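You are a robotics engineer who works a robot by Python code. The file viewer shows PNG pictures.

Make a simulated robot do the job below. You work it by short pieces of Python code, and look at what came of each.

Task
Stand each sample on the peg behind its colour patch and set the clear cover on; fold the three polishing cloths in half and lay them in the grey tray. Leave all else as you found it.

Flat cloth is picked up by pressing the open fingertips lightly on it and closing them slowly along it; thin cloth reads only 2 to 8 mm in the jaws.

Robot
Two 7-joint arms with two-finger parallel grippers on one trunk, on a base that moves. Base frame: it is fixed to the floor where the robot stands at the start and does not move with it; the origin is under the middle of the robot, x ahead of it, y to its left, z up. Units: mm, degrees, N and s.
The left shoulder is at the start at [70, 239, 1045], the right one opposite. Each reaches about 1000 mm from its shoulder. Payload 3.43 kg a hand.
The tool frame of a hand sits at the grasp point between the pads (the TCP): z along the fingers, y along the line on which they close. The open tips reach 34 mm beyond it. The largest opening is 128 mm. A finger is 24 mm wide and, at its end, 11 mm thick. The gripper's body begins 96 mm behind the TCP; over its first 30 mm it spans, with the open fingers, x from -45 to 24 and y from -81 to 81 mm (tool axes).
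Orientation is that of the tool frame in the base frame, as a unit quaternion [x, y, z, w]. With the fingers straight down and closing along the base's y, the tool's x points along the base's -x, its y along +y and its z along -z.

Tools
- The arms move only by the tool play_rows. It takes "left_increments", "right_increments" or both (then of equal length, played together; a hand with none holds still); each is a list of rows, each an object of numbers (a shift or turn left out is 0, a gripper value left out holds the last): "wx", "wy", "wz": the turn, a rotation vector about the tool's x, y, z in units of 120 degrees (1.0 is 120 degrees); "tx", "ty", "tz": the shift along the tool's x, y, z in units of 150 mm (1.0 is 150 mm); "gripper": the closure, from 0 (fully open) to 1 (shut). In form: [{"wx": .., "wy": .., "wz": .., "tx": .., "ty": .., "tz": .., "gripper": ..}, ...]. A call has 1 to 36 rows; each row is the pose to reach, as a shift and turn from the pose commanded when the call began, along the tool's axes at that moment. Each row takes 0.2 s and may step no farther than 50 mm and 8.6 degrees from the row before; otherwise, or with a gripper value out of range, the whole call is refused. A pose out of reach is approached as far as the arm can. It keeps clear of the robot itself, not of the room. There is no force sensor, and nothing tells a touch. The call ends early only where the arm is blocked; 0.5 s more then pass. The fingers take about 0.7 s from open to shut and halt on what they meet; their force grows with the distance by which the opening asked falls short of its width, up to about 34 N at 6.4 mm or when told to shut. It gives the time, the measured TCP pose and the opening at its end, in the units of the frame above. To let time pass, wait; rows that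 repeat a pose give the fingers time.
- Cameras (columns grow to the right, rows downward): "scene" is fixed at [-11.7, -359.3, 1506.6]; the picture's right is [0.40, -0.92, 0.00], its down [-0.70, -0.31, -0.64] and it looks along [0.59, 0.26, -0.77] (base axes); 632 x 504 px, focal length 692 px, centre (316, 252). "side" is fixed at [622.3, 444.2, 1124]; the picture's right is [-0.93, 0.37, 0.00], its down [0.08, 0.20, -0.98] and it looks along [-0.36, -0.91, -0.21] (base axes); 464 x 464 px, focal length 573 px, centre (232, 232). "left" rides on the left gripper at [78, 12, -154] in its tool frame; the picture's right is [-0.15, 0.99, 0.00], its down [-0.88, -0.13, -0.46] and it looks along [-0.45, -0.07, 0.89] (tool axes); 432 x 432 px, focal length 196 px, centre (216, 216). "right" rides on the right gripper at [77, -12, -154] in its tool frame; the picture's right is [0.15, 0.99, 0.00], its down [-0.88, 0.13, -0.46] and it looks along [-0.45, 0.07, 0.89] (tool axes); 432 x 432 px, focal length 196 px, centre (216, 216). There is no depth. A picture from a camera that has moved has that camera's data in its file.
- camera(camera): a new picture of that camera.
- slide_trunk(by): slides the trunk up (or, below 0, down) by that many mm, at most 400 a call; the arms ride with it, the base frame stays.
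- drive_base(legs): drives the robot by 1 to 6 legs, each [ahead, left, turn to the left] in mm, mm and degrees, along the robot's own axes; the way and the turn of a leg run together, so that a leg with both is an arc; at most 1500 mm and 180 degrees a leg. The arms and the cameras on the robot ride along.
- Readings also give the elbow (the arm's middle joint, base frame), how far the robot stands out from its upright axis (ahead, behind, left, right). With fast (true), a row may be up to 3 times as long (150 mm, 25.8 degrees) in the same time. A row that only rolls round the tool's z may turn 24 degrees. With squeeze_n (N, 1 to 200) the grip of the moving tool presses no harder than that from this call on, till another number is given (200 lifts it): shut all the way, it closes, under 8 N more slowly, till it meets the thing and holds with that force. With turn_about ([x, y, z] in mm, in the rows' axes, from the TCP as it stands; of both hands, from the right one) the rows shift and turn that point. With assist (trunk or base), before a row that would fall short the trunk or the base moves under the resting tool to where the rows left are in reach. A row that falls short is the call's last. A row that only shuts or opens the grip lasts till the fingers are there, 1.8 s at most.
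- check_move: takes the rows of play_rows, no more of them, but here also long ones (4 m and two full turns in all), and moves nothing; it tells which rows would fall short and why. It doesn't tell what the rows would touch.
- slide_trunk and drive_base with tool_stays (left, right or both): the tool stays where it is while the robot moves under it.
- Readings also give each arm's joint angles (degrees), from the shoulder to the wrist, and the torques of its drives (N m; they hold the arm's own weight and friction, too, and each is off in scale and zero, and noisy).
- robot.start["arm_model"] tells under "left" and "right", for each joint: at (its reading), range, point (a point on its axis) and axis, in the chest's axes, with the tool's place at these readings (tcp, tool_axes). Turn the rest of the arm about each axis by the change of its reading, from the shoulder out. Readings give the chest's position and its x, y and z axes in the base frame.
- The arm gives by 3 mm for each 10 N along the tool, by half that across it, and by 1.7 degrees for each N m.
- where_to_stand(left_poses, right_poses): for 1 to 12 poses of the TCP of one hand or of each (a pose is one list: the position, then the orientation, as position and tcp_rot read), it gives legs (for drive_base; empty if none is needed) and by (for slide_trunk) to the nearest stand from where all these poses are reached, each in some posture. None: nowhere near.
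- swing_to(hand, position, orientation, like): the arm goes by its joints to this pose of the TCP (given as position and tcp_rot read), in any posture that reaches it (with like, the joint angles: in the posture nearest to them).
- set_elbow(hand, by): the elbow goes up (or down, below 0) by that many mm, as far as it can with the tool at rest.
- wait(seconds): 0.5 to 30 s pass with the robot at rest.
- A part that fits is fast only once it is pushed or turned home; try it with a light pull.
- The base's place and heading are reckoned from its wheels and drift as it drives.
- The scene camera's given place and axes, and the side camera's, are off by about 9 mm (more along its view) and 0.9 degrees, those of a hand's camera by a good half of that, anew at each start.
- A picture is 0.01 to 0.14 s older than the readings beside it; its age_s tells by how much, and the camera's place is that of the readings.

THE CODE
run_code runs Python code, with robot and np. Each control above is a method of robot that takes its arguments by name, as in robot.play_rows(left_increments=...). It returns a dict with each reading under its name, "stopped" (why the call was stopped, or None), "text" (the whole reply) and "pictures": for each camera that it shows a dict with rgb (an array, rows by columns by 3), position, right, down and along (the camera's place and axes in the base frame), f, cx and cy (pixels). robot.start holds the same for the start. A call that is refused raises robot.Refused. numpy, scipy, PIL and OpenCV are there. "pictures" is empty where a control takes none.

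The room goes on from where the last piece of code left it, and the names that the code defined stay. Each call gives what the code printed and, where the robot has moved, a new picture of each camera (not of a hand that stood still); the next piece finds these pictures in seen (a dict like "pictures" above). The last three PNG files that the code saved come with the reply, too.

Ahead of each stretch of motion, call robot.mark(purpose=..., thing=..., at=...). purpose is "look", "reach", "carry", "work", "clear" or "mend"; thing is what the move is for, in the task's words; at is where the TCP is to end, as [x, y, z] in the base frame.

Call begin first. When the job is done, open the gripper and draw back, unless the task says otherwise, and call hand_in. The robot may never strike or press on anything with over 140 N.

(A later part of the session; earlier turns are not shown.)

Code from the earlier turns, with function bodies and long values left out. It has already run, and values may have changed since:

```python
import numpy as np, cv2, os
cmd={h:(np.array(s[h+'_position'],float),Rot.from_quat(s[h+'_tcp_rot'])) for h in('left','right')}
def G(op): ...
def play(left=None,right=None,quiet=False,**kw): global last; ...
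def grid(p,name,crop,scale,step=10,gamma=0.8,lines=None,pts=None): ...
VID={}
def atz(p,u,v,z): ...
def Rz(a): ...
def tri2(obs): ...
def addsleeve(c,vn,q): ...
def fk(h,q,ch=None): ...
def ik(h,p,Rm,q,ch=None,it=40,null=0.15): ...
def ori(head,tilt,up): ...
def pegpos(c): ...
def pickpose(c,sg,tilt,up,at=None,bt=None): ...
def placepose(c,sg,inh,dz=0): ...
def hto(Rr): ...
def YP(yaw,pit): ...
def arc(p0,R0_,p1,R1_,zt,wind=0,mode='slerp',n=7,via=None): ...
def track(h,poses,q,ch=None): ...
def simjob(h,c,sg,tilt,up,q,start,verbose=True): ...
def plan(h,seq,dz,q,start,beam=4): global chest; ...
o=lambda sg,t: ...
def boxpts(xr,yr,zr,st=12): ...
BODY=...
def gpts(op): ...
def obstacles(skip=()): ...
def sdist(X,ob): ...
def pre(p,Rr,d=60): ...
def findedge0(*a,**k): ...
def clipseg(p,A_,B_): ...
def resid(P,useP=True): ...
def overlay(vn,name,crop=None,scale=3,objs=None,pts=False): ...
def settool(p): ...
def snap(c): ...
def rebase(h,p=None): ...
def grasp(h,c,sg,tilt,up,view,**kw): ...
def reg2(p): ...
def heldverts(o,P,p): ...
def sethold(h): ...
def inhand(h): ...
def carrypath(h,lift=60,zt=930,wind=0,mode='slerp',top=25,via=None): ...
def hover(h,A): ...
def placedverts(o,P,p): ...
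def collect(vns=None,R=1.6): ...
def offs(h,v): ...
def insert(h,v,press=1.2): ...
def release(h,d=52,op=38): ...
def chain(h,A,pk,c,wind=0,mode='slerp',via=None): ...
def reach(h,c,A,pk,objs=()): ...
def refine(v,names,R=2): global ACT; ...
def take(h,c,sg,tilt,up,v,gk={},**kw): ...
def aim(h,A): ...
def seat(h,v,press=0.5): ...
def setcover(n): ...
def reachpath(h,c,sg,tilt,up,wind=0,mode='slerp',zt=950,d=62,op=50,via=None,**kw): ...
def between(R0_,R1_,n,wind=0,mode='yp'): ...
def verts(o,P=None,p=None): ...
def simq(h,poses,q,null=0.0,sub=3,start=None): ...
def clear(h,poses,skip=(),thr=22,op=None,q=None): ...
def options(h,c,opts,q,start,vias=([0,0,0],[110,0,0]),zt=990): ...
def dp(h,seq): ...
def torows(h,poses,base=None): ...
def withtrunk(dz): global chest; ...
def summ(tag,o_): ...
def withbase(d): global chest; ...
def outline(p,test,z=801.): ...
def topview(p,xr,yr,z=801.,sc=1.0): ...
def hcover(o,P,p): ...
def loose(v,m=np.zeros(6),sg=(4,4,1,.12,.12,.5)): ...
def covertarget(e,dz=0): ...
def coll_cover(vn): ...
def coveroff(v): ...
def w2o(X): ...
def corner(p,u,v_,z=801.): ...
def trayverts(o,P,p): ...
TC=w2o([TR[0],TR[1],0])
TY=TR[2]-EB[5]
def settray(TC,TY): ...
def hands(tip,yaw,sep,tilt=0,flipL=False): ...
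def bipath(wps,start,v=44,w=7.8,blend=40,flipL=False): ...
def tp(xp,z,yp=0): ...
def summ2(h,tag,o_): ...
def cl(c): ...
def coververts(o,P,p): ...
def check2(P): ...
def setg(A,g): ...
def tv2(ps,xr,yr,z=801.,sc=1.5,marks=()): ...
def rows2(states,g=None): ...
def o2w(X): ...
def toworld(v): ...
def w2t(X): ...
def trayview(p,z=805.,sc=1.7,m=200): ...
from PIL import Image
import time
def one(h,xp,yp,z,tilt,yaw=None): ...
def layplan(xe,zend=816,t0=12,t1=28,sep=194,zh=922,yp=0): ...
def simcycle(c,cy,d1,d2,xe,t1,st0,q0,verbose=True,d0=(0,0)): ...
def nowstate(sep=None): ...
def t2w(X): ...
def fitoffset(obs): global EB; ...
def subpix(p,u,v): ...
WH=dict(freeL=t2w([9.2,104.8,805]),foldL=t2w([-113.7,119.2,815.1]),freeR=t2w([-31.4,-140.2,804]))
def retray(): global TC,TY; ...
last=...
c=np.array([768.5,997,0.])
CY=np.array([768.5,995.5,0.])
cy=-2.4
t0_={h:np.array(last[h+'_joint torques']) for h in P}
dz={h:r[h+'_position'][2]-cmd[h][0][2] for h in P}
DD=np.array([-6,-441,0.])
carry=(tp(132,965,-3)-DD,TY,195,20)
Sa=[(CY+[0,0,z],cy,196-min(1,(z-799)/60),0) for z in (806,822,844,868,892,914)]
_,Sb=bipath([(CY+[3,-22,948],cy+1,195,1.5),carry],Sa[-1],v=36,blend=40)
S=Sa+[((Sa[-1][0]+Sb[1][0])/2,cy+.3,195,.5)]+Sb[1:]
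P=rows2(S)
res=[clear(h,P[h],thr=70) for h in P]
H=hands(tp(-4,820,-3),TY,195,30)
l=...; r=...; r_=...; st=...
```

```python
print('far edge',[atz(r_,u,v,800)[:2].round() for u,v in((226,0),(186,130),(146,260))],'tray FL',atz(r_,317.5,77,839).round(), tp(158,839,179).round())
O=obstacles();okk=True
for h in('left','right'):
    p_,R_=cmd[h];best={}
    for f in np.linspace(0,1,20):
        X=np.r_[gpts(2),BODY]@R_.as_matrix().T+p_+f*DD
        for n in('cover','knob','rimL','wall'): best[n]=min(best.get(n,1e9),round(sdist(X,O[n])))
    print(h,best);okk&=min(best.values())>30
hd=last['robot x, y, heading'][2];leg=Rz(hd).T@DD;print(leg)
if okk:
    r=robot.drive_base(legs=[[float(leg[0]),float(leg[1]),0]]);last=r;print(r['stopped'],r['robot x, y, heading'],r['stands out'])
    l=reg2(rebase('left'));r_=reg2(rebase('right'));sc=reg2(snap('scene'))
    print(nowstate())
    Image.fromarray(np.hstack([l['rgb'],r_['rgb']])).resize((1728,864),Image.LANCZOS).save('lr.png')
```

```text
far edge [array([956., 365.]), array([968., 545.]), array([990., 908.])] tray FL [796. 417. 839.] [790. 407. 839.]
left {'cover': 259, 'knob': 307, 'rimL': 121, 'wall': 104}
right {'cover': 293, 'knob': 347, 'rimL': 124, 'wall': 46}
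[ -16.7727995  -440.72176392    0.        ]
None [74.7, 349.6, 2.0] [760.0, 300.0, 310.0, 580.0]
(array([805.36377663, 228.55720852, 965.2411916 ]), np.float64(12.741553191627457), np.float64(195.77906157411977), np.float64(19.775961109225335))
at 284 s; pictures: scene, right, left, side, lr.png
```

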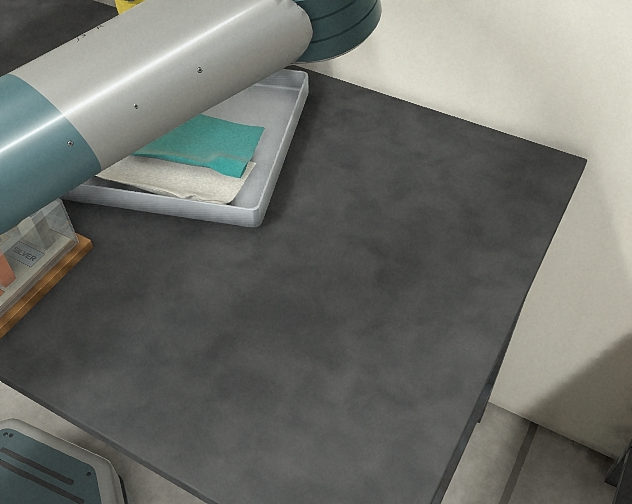

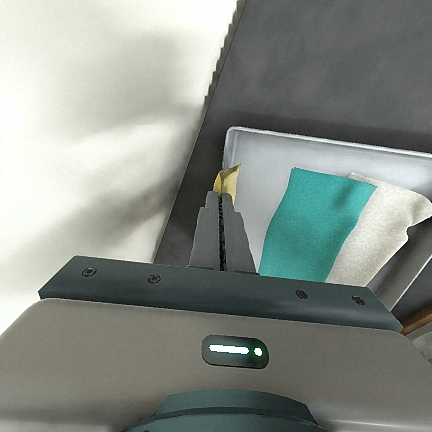

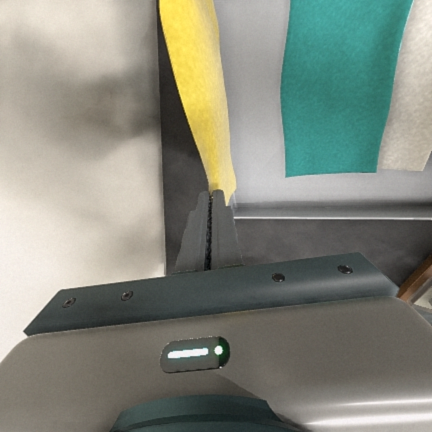

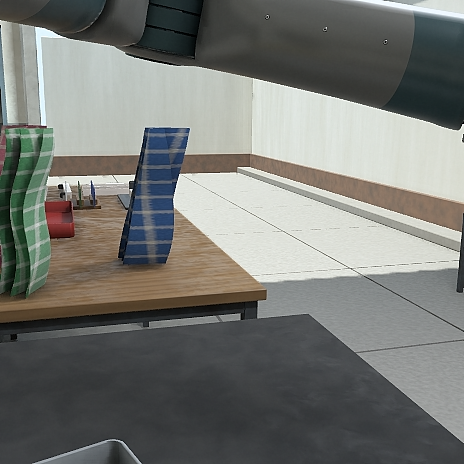

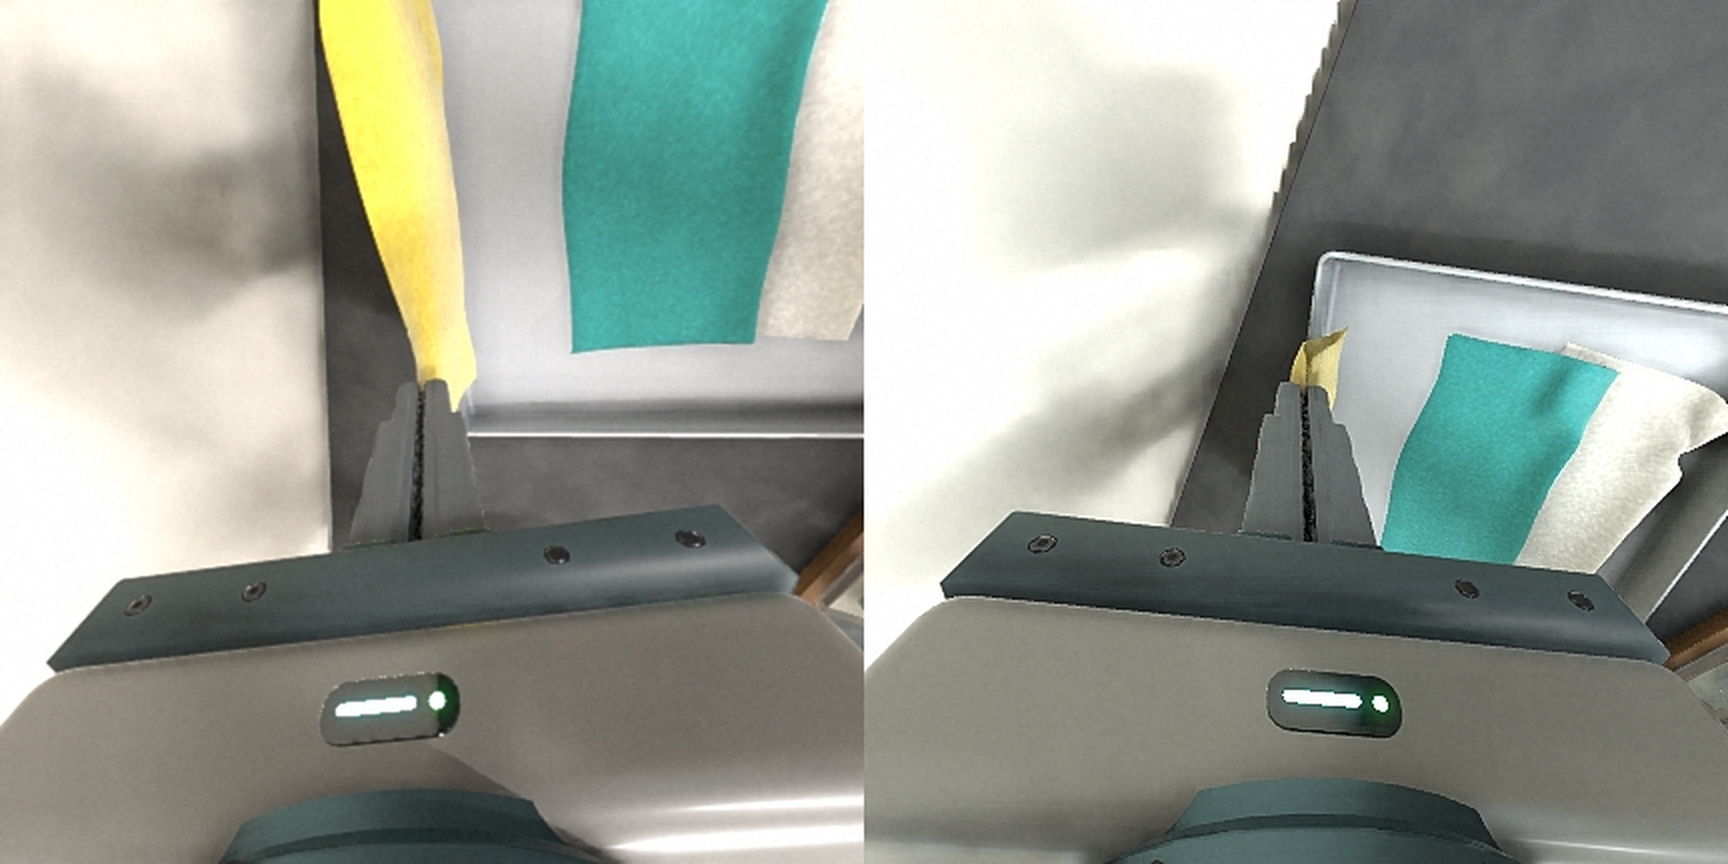

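```python
L99=VID['L99'];R100=VID['R100']
TL={}
for nm,obs in dict(freeL=[(sc0:=VID[[n for n in VID if n[0]=='S'][-2]],117,104.8),(L99,*subpix(L99,166,193.7))],foldL=[(sc0,85.5,146),(L99,231,190)],freeR=[(sc0,264.5,127.7),(R100,*subpix(R100,167.5,147))],foldR=[(sc0,240.3,177.8),(R100,*subpix(R100,244,163.5))]).items():
    X,e=tri2(obs);TL[nm]=X;print(nm,w2t(X),e)
fitoffset([(l,*subpix(l,286,176.5),TL['freeL']),(r_,*subpix(r_,292.5,167),TL['freeR']),(r_,*subpix(r_,378,185.5),TL['foldR']),(r_,*subpix(r_,351,171.5),WH['freeR']),(l,*subpix(l,424,170),WH['foldL'])])
retray();st=nowstate();print(TC,TY,'tips',w2t(o2w(st[0])))
a=overlay(l['id'],None,(100,0,432,300),2.5,objs=['tr:0','cv:2']);b=overlay(r_['id'],None,(150,80,432,380),2.5,objs=['tr:0','cv:2'])
Image.fromarray(np.hstack([a,b])).save('ov.png')
for (u,v) in((160,0),(162,20),(178,90),(203,160),(220,30),(224,70),(232,140),(238,188),(228,205)):
    print((u,v),[w2t(atz(l,u,v,z))[:2].tolist() for z in(862,875)])
print('R corner',[w2t(atz(r_,241.5,163.5,z))[:2].tolist() for z in(862,870)])
print('far edge',[w2t(atz(r_,u,v,800))[:2].tolist() for u,v in((246,0),(200,130),(154,260))])
```

```text
freeL [ 55.7 120.  805.3] [[-0.6, 0.2], [-0.4, -0.4]]
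foldL [-62.  115.5 819. ] [[1.2, 0.0], [0.6, 1.1]]
freeR [  61.  -125.9  792.6] [[-0.7, 0.1], [-0.1, -0.6]]
foldR [ -68.8 -124.9  804. ] [[-0.2, 0.0], [0.0, -0.1]]
[ 0.9 -0.5 -3.6 -1.  -0.7  0.7  3.  -0.4  0.   1.  -0.5 -0.2 -0.5] [-14.07 -15.15   0.     0.     0.    -0.8 ]
[682.2077528  206.03690052   0.        ] 12.788109506363435 tips [125.1  -5.3 965.2]
(160, 0) [[192.5, -113.8], [185.8, -107.9]]
(162, 20) [[195.3, -97.3], [188.4, -92.1]]
(178, 90) [[193.2, -25.6], [186.4, -23.8]]
(203, 160) [[175.3, 69.6], [169.3, 67.0]]
(220, 30) [[125.8, -71.0], [122.1, -67.0]]
(224, 70) [[126.4, -34.1], [122.6, -31.9]]
(232, 140) [[126.1, 46.1], [122.4, 44.6]]
(238, 188) [[125.1, 116.8], [121.4, 112.1]]
(228, 205) [[145.2, 145.9], [140.6, 139.8]]
R corner [[128.9, -128.5], [127.3, -130.1]]
far edge [[178.8, -329.7], [228.2, -159.4], [327.5, 183.7]]
at 284 s; pictures: ov.png
```

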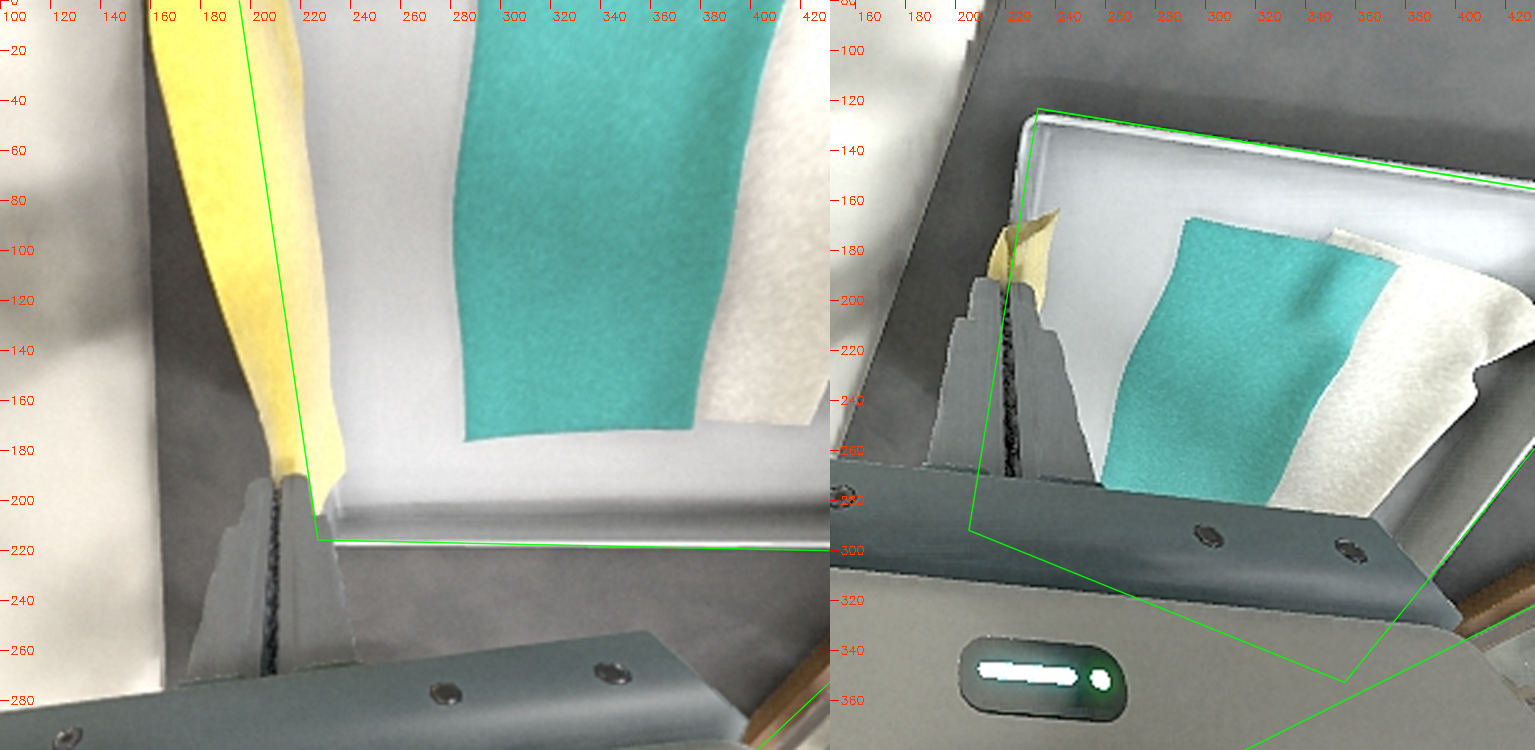

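```python
SP=195
Sa=[(tp(x,z,-4),TY,SP,t) for x,z,t in[(125,957,21),(124,941,24),(121,925,26),(114,913,27),(103,905,28),(89,900,28),(75,894,29),(62,886,29),(54,880,29.5)]]
P=rows2(Sa)
res=[clear(h,P[h],thr=50,op=2) for h in P]
if check2(P) and all(v[0]>20 for d in res for v in d.values()):
    r=play(**P);st=Sa[-1]
    l=toworld(reg2(snap('left')));r_=toworld(reg2(snap('right')))
    Image.fromarray(np.hstack([l['rgb'],r_['rgb']])).resize((1728,864),Image.LANCZOS).save('lr.png')
    Image.fromarray(np.hstack([trayview(l),trayview(r_)])).save('tv.png')
```

```text
clearances 9 rows {} end q [  94.    5.  -97.  100. -115.   91.   17.] elbow [ 566.  615. 1158.] ik err 0.0
clearances 9 rows {'body/wall': (45, 0)} end q [ 102.   52. -108.  115.   67.  -62.  -31.] elbow [ 450. -191. 1178.] ik err 0.0
every row is in reach
t 287.3 stopped None
left [698.0, 304.2, 909.9] err [ 0.2 -1.3  0.3] 0.2 open 2.0 q [94.6, 4.9, -97.2, 100.5, -115.4, 91.0, 17.3] elb [564.0, 615.0, 1160.0]
right [740.5, 115.0, 909.4] err [-0.5 -0.3 -0.2] 0.3 open 2.0 q [101.5, 52.4, -107.4, 115.4, 67.3, -62.5, -30.4] elb [448.0, -193.0, 1177.0]
at 287 s; pictures: scene, right, left, side, lr.png, tv.png
```

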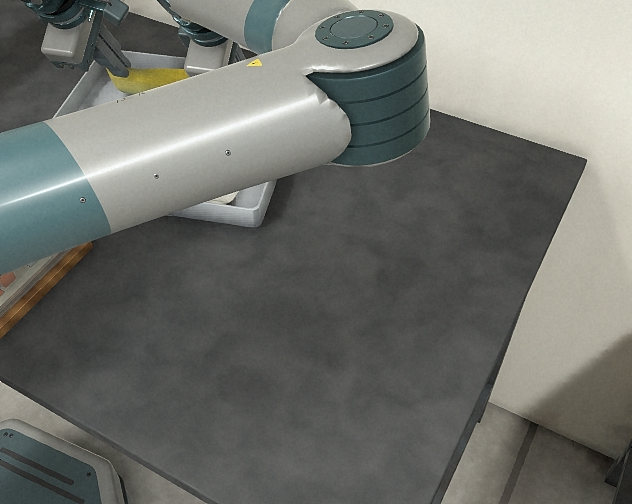

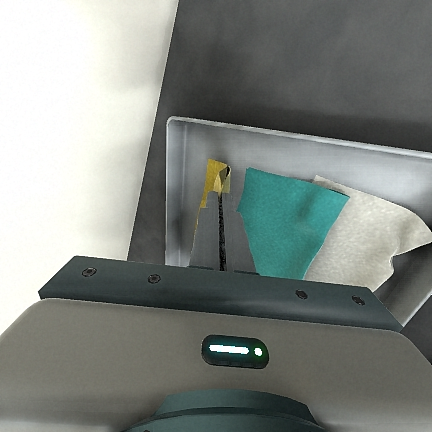

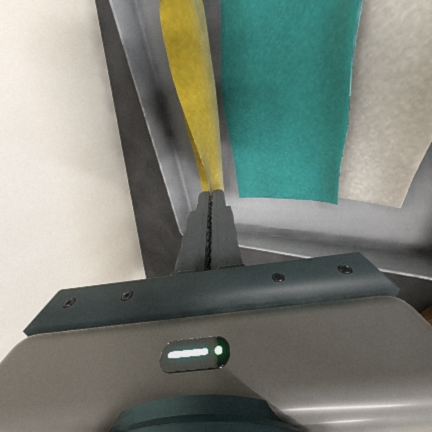

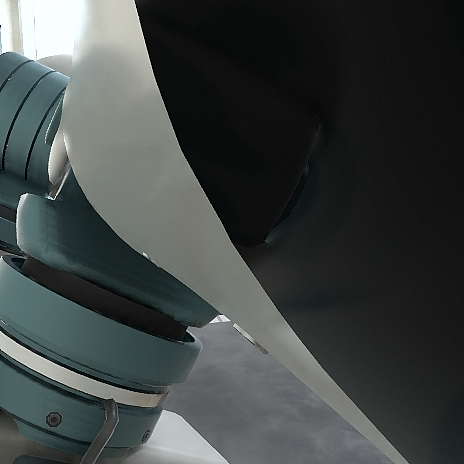

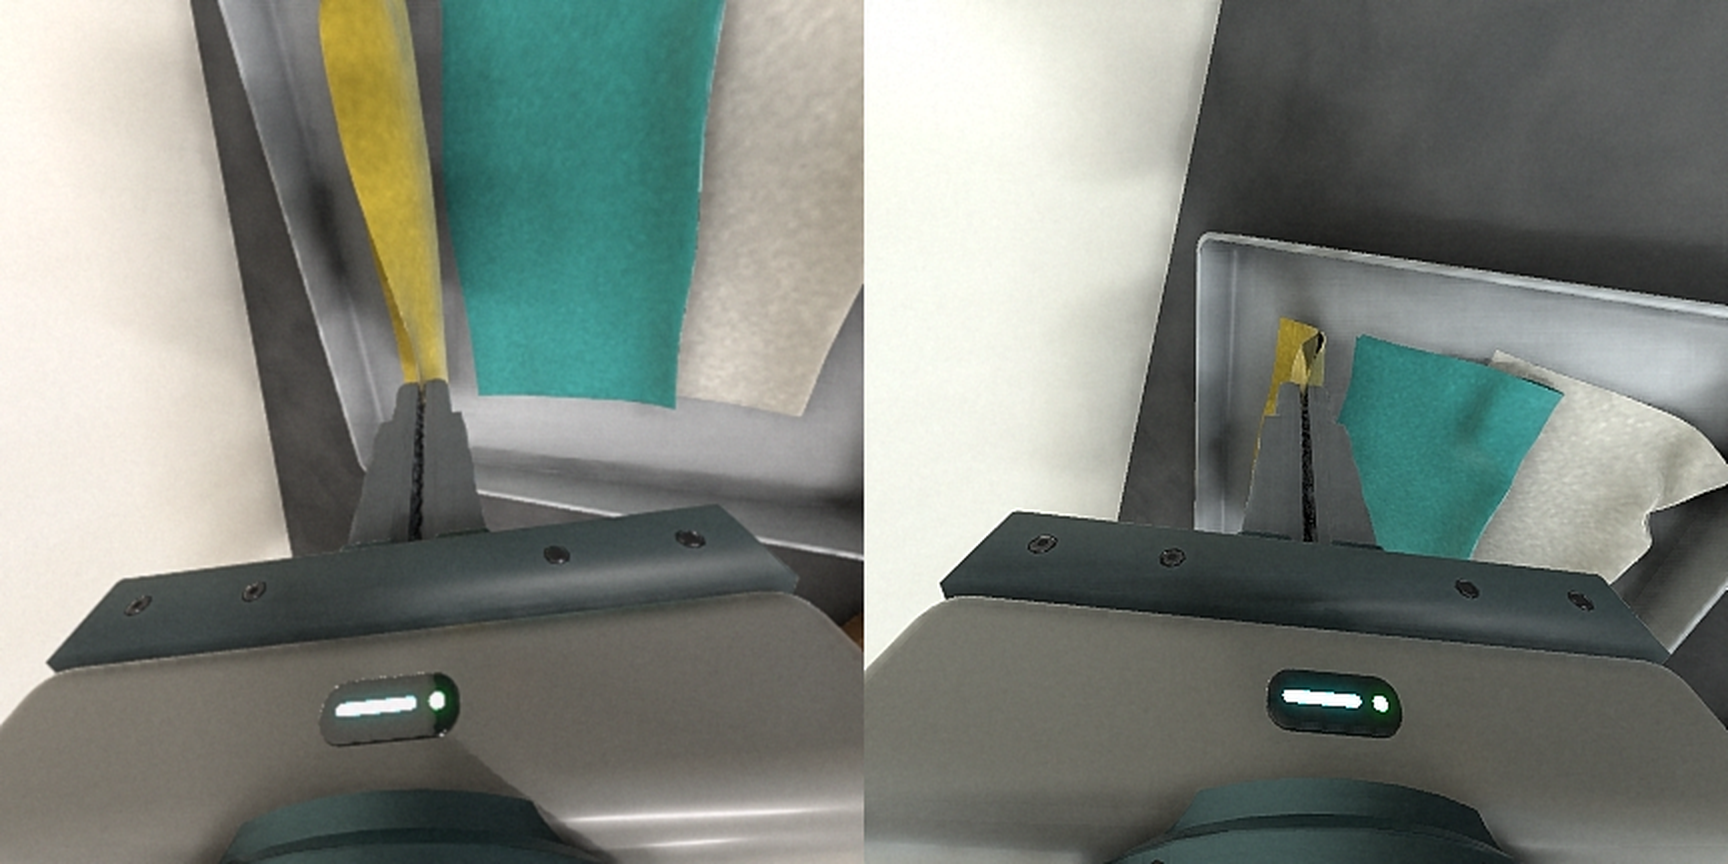

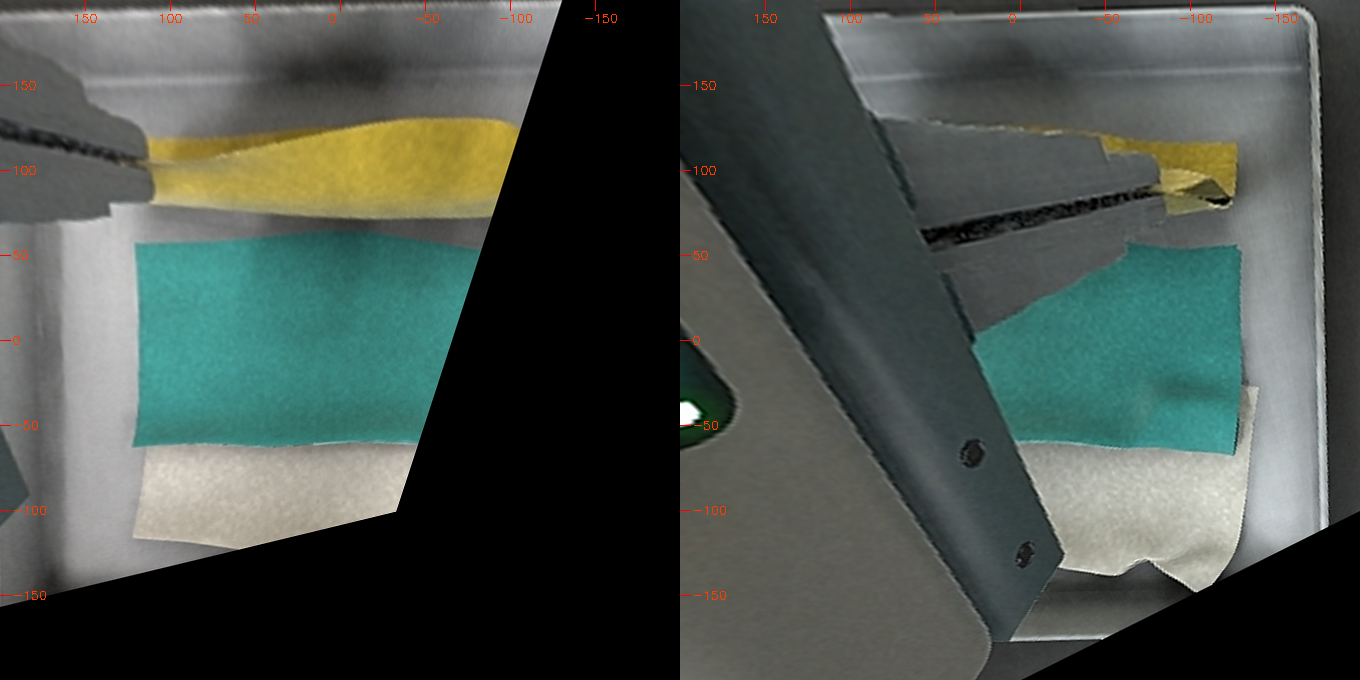

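```python
Sb=[(tp(x,z,-4),TY,SP,t) for x,z,t in[(49,876,30),(39,866,31),(28,853,32),(19,840,33),(12,829,34),(8,822,34),(6,819,34)]]
P=rows2(Sb)
res=[clear(h,P[h],thr=30,op=2) for h in P]
if check2(P) and all(v[0]>10 for d in res for k,v in d.items() if k[1] not in('floor','table')):
    r=play(**P);st=Sb[-1]
    l=toworld(reg2(snap('left')));r_=toworld(reg2(snap('right')))
    Image.fromarray(np.hstack([l['rgb'],r_['rgb']])).resize((1728,864),Image.LANCZOS).save('lr.png')
    Image.fromarray(np.hstack([trayview(l),trayview(r_)])).save('tv.png')
```

```text
clearances 7 rows {'fing/floor': (9, 6), 'fing/table': (13, 6)} end q [  90.    2. -103.  107. -124.   94.   29.] elbow [ 566.  591. 1119.] ik err 0.0
clearances 7 rows {'fing/floor': (9, 6), 'fing/table': (13, 6)} end q [  94.   58. -110.  125.   49.  -60.  -19.] elbow [ 424. -219. 1134.] ik err 0.0
every row is in reach
t 289.2 stopped None
left [649.5, 292.9, 847.3] err [ 0.7 -1.4  0.1] 0.3 open 2.0 q [89.8, 1.6, -103.1, 107.4, -124.3, 94.0, 29.1] elb [565.0, 591.0, 1120.0]
right [691.8, 102.9, 846.8] err [-0.2 -1.3 -0.4] 0.2 open 2.0 q [94.1, 57.9, -110.4, 125.6, 48.3, -59.7, -18.9] elb [421.0, -220.0, 1136.0]
at 289 s; pictures: scene, right, left, side, lr.png, tv.png
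```

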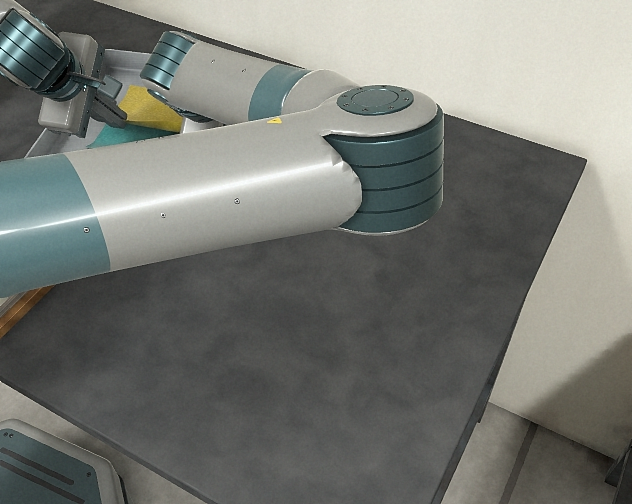

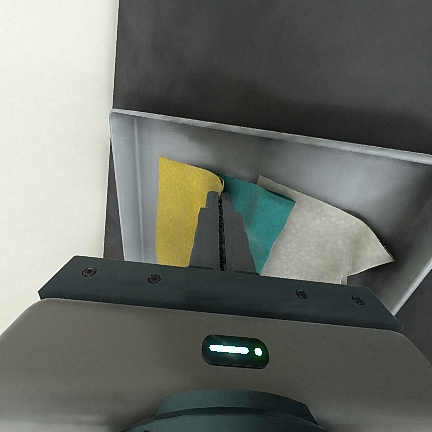

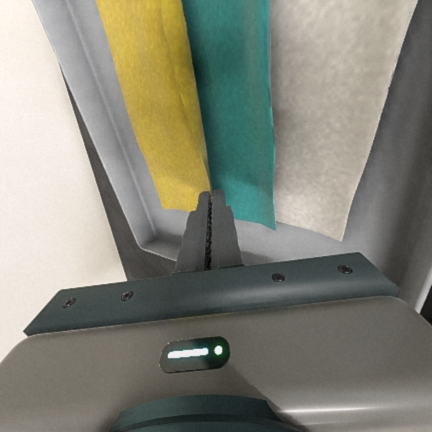

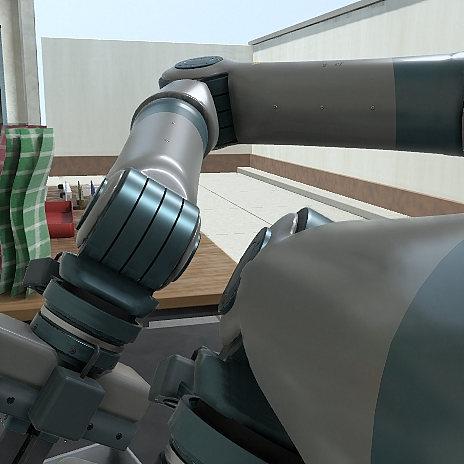

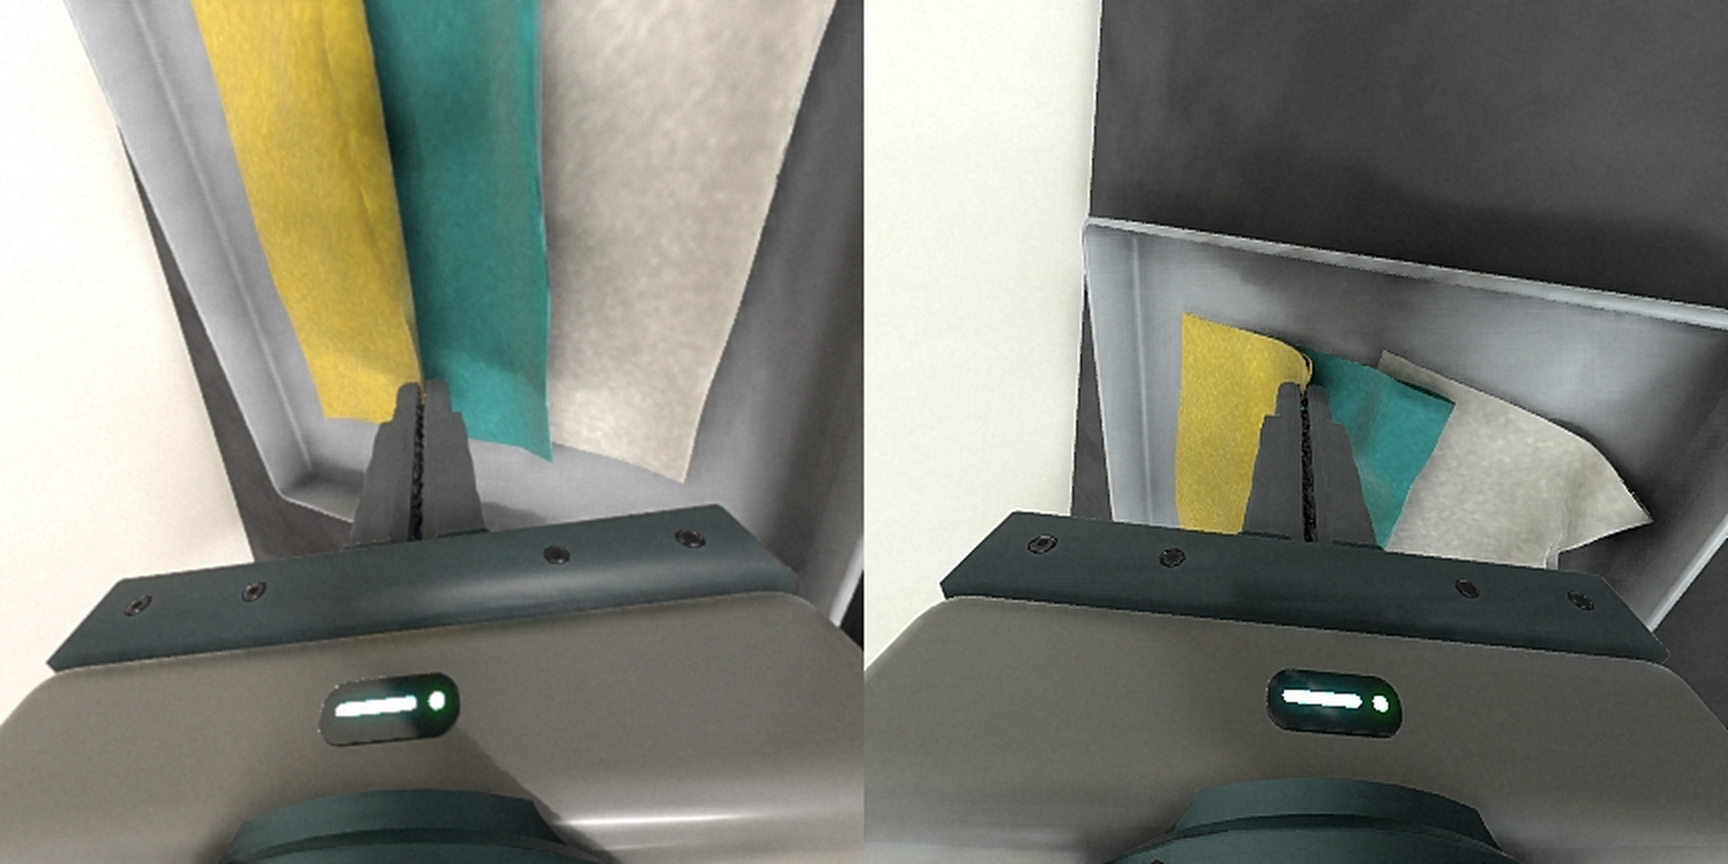

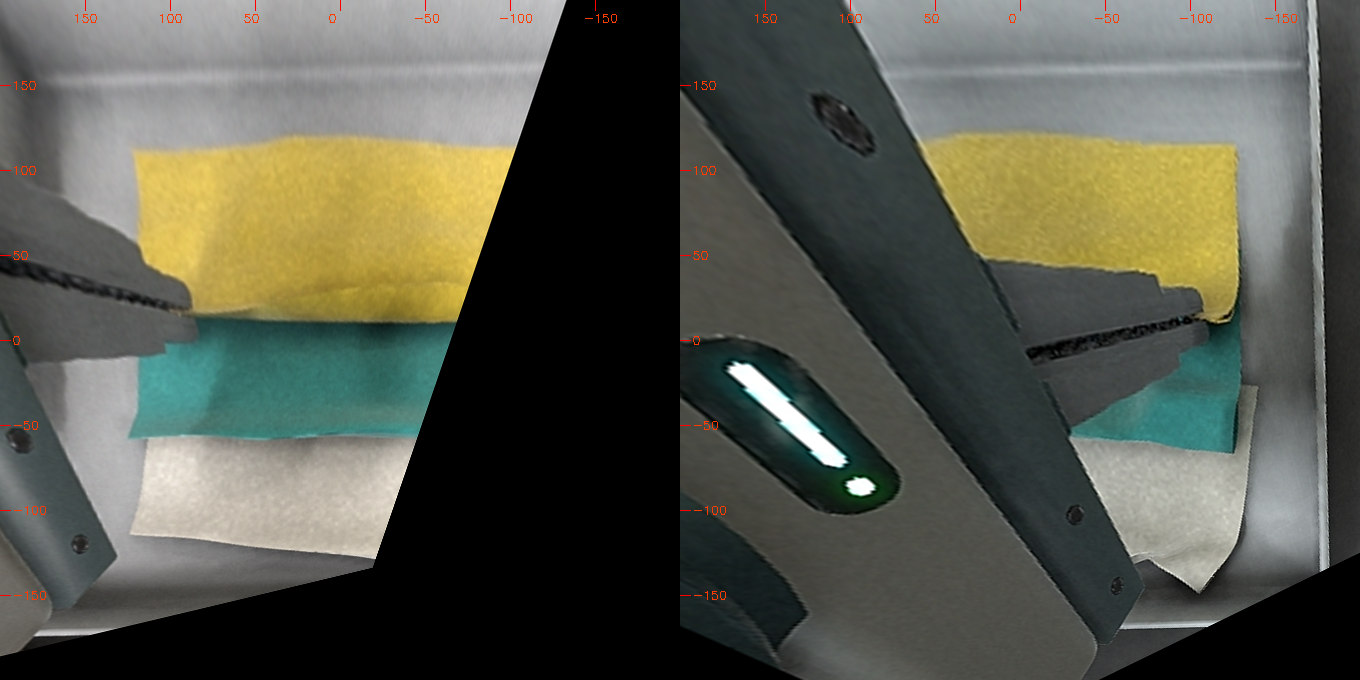

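```python
S1=[(tp(x,z,-4),TY,SP,t) for x,z,t in[(5,822.5,34),(4,826,34),(2,829,34),(-1,835,34),(-5,846,32),(-10,865,28),(-18,888,22),(-24,902,17)]]
P=rows2(S1,[G(14),G(24),G(26),G(26),G(26),G(26),G(30),G(34)])
res=[clear(h,P[h],thr=20) for h in P]
robot.mark(purpose='clear',thing='yellow polishing cloth',at=[float(x) for x in P['left'][-1][0]])
if check2(P):
    r=play(**P);st=S1[-1]
    time.sleep(1)
    l=toworld(reg2(snap('left')));r_=toworld(reg2(snap('right')))
    Image.fromarray(np.hstack([l['rgb'],r_['rgb']])).resize((1728,864),Image.LANCZOS).save('lr.png')
    Image.fromarray(np.hstack([trayview(l),trayview(r_)])).save('tv.png')
```

```text
clearances 8 rows {'fing/floor': (9, 0), 'fing/table': (13, 0)} end q [  94.    5.  -90.  103. -102.   95.   18.] elbow [ 565.  613. 1161.] ik err 0.0
clearances 8 rows {'fing/floor': (9, 0), 'fing/table': (13, 0)} end q [ 108.   54. -108.  119.   83.  -72.  -35.] elbow [ 432. -204. 1202.] ik err 0.0
every row is in reach
t 292.0 stopped None
left [629.5, 288.7, 934.7] err [ 1.1 -1.   0.2] 0.3 open 34.5 q [94.3, 4.6, -89.7, 103.3, -101.9, 95.3, 18.4] elb [564.0, 613.0, 1163.0]
right [670.8, 98.2, 934.1] err [-0.8 -1.3 -0.4] 0.2 open 34.0 q [107.8, 54.8, -107.9, 119.9, 82.9, -72.0, -34.4] elb [429.1, -206.0, 1204.0]
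at 292 s; pictures: scene, right, left, side, lr.png, tv.png
```

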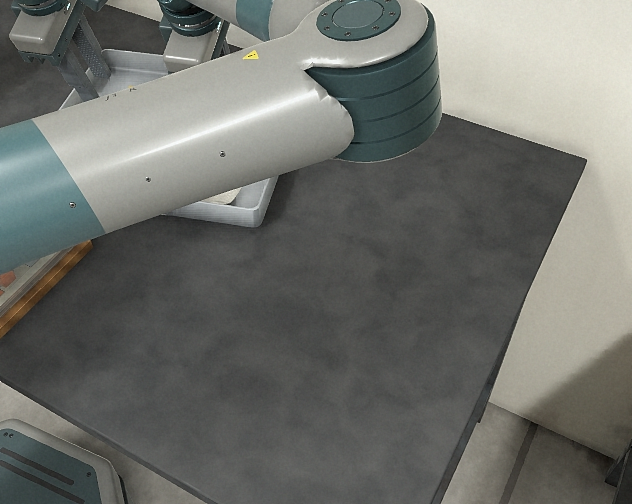

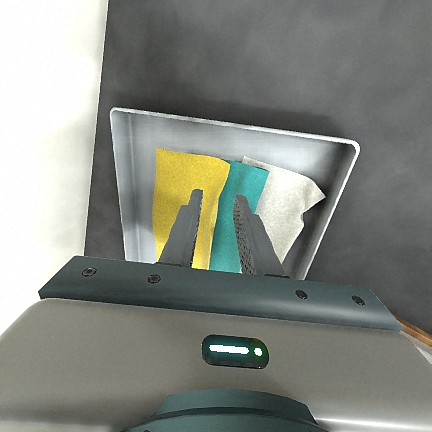

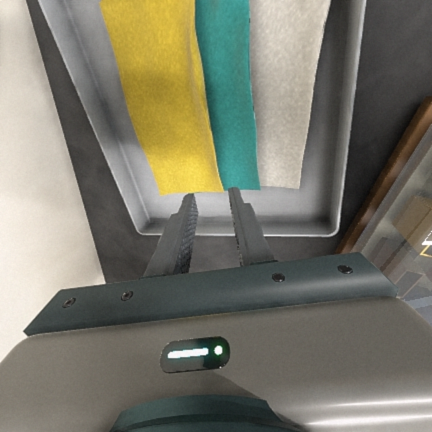

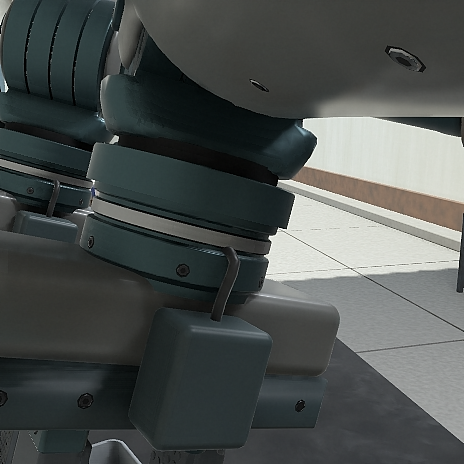

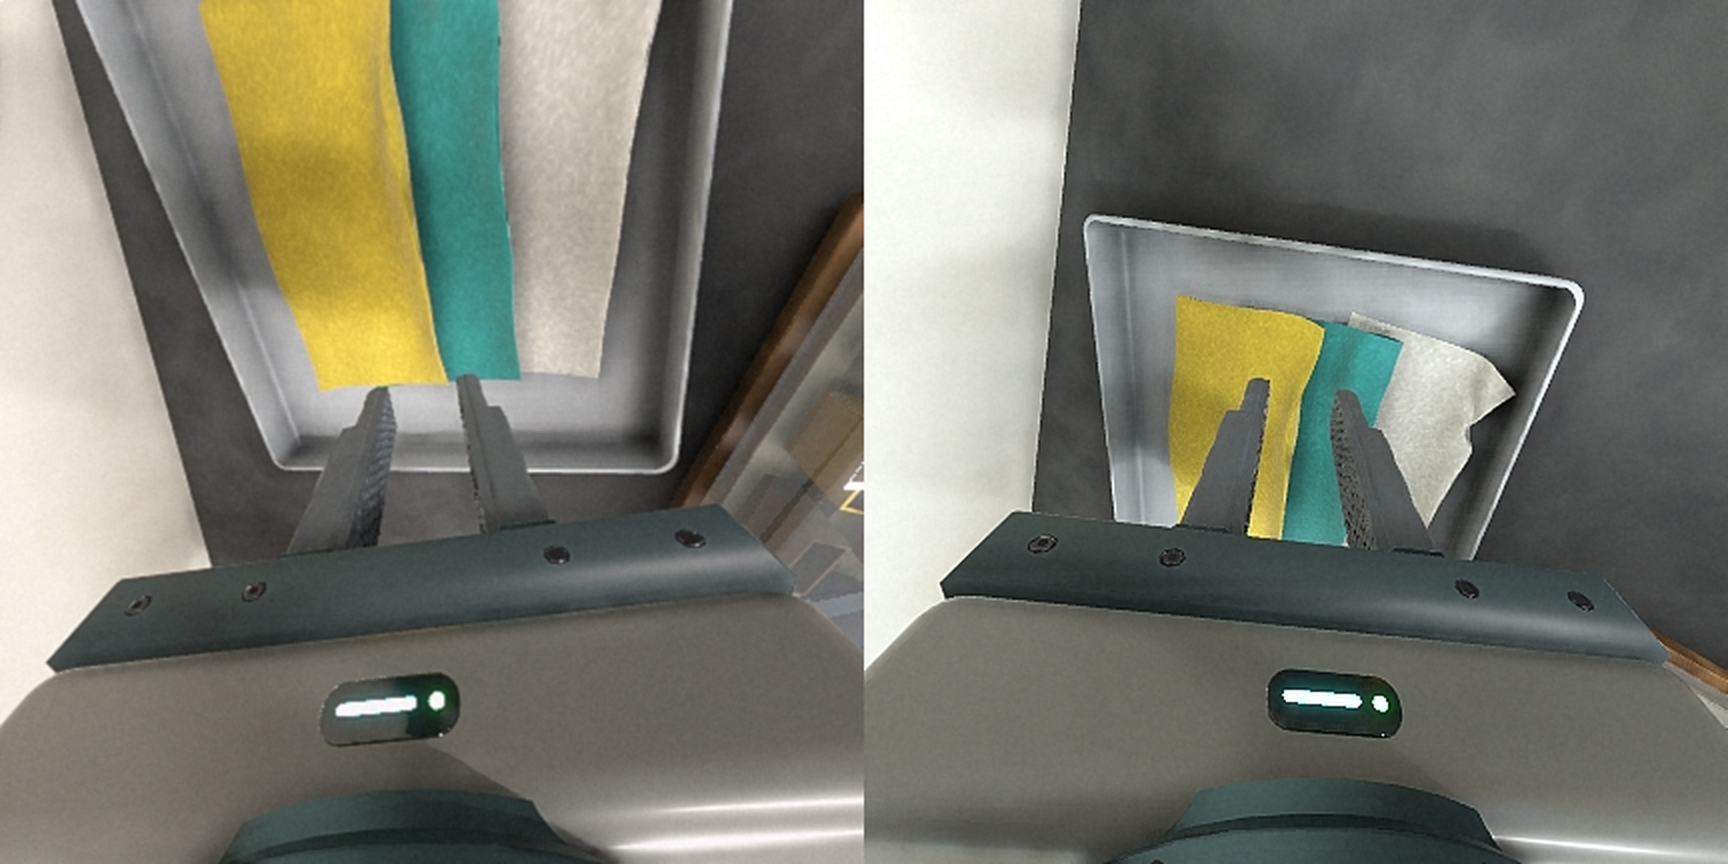

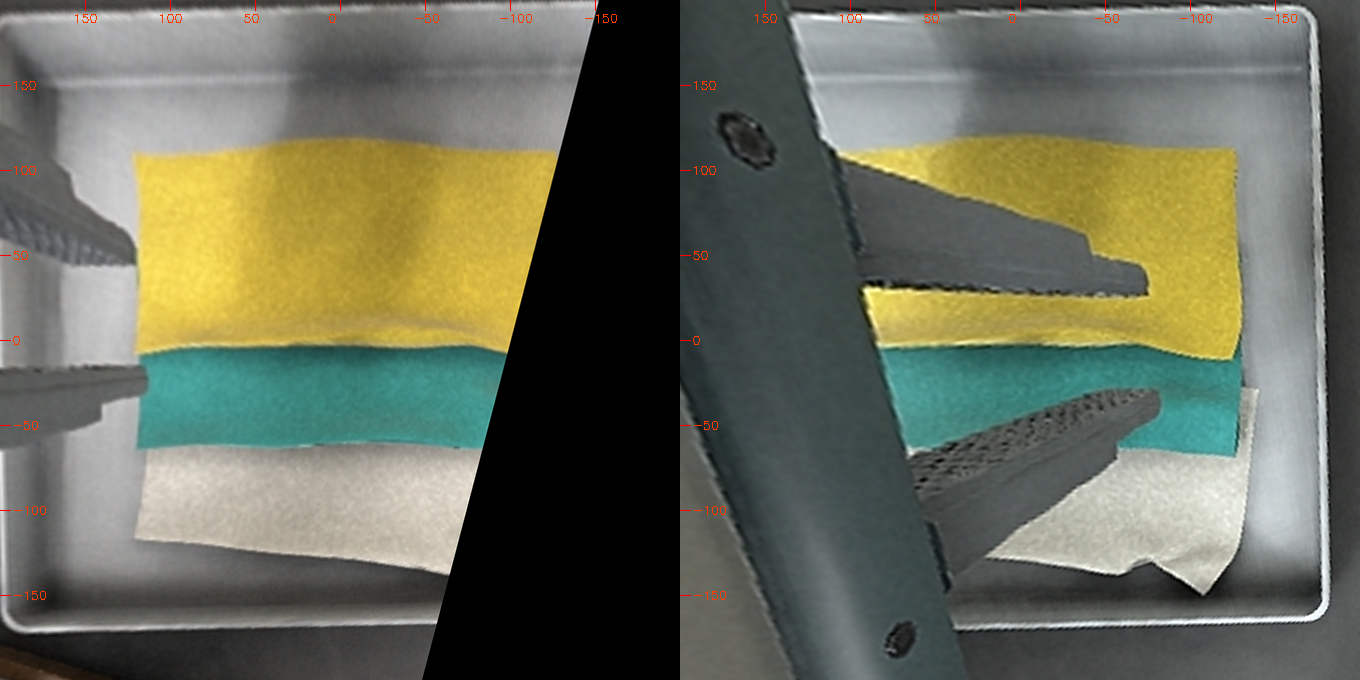

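```python
Rs=[n for n in VID if n[0]=='R'][-12:];print([(n,VID[n]['tp'].round().tolist()) for n in Rs])
Ra,Rb=VID[Rs[-2]],VID[Rs[-1]]
a=grid(Ra,None,(300,190,410,300),7,10,gamma=1.2);b=grid(Rb,None,(260,150,340,230),9.625,10,gamma=1.2)
Image.fromarray(np.hstack([a,b[:a.shape[0]]])).save('z.png')
for nm,obs in dict(corner=[(Ra,*subpix(Ra,393.7,261)),(Rb,*subpix(Rb,326.3,197.8))],free=[(Ra,*subpix(Ra,259.5,175.3)),(Rb,*subpix(Rb,243.5,155.7))],tealfold=[(Ra,*subpix(Ra,296,201.5)),(Rb,*subpix(Rb,269,170))]).items():
    X,e=tri2(obs);print(nm,w2t(X),e)
X,e=tri2([(VID['R82'],270.5,183),(Ra,393.7,261),(Rb,326.3,197.8)]);print(w2t(X),e)
```

```text
[('R93', [796.0, 123.0, 998.0]), ('R96', [703.0, 103.0, 914.0]), ('R98', [629.0, 88.0, 847.0]), ('R100', [625.0, 86.0, 933.0]), ('R102', [669.0, 503.0, 933.0]), ('R105', [764.0, 899.0, 862.0]), ('R107', [764.0, 898.0, 835.0]), ('R109', [817.0, 566.0, 996.0]), ('R111', [816.0, 131.0, 997.0]), ('R114', [741.0, 115.0, 909.0]), ('R116', [692.0, 103.0, 847.0]), ('R118', [671.0, 98.0, 934.0])]
corner [-144.4 -112.2  821.5] [[1.6, 0.5], [-0.8, -0.1]]
free [ -28.8 -140.   808.8] [[0.1, 1.2], [-0.1, -0.8]]
tealfold [ -67.9 -129.7  817.3] [[-0.5, -1.0], [0.4, 0.6]]
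[-150.4 -105.2  803.9] [[-0.3, -0.4], [2.9, -0.1], [-1.1, 0.8]]
at 292 s; pictures: z.png
```

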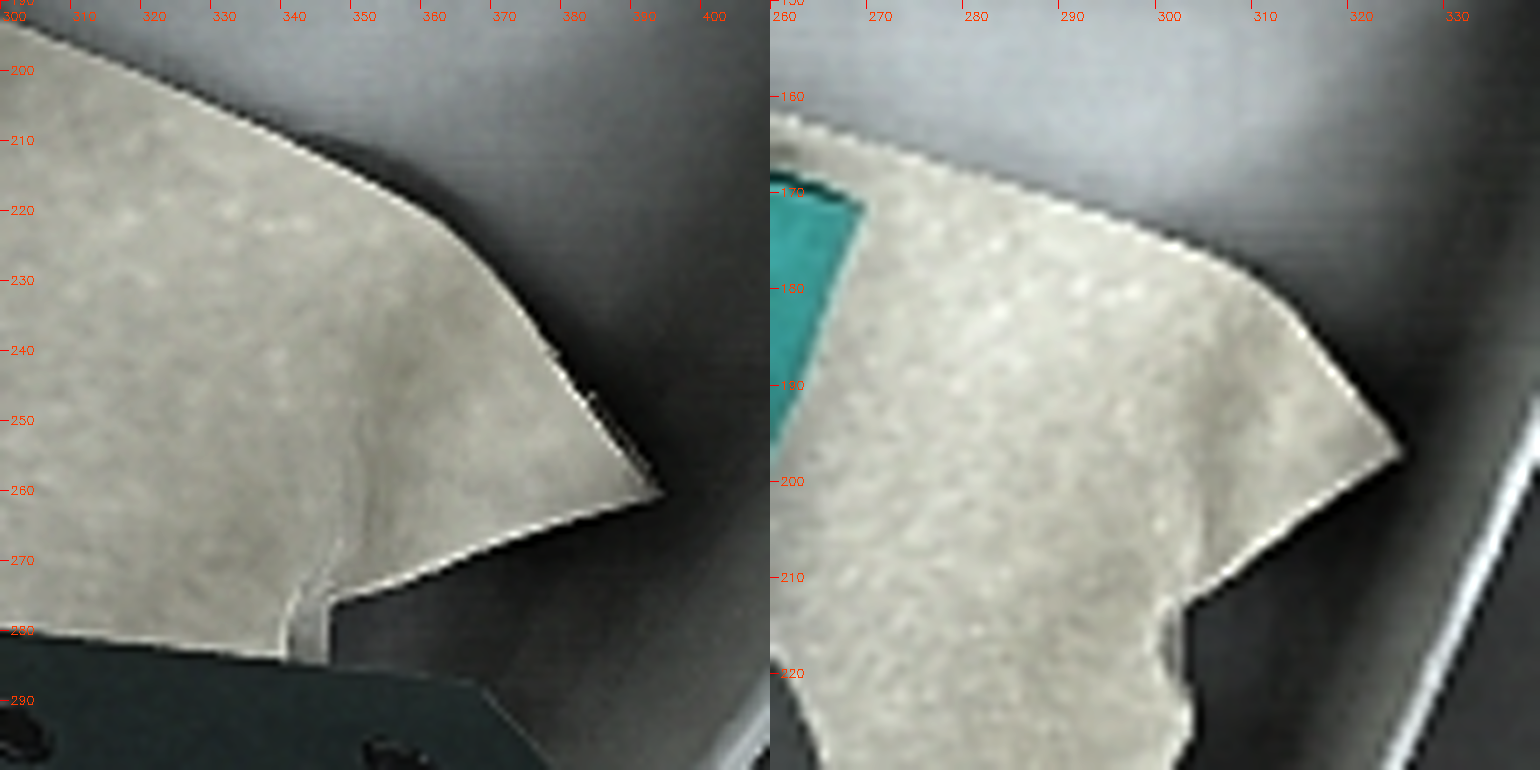

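```python
end=(np.array([545,250,1070.]),4,230,4)
_,S=bipath([(st[0]+[-15,5,90],TY-2,200,12),end],st,v=40)
P=rows2(S,list(np.clip(np.linspace(G(44),-0.25,len(S)),0,1)))
res=[clear(h,P[h],thr=90) for h in P]
for h in P: summ2(h,'retreat',simq(h,P[h],np.array(last[h+'_joint angles'])))
if check2(P) and all(v[0]>40 for d in res for v in d.values()):
    robot.mark(purpose='clear',thing='grey tray and clear cover',at=[float(x) for x in P['left'][-1][0]])
    r=play(**P);st=S[-1]
    l=toworld(reg2(snap('left')));r_=toworld(reg2(snap('right')));sc=reg2(snap('scene'))
    Image.fromarray(np.hstack([l['rgb'],r_['rgb']])).resize((1728,864),Image.LANCZOS).save('lr.png')
    overlay(l['id'],'ov.png',(60,0,432,290),4,objs=['tr:0','cv:2','wood'])
```

```text
clearances 8 rows {} end q [105.  15. -73. 111. -73. 105.  12.] elbow [ 540.  688. 1247.] ik err 0.0
clearances 8 rows {} end q [ 126.   50. -100.  122.  116.  -92.  -21.] elbow [ 413. -180. 1305.] ik err 0.0
   left retreat 8 err 0 margin 10 j 6 [105.  15. -73. 111. -73. 105.  12.] [ 540.  688. 1247.]
   right retreat 8 err 0 margin 22 j 4 [ 126.   50. -100.  122.  116.  -92.  -21.] [ 413. -180. 1305.]
every row is in reach
t 294.1 stopped None
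left [535.8, 364.1, 1103.4] err [ 1.2 -0.5 -0.5] 0.3 open 126.5 q [111.0, 16.1, -79.6, 111.5, -69.5, 97.8, 10.3] elb [523.0, 697.0, 1286.0]
right [550.5, 134.0, 1103.4] err [-0.2 -1.1 -0.5] 0.3 open 127.0 q [126.5, 49.8, -99.2, 122.9, 115.6, -92.0, -20.0] elb [409.9, -181.0, 1305.0]
at 294 s; pictures: scene, right, left, side, lr.png, ov.png
```

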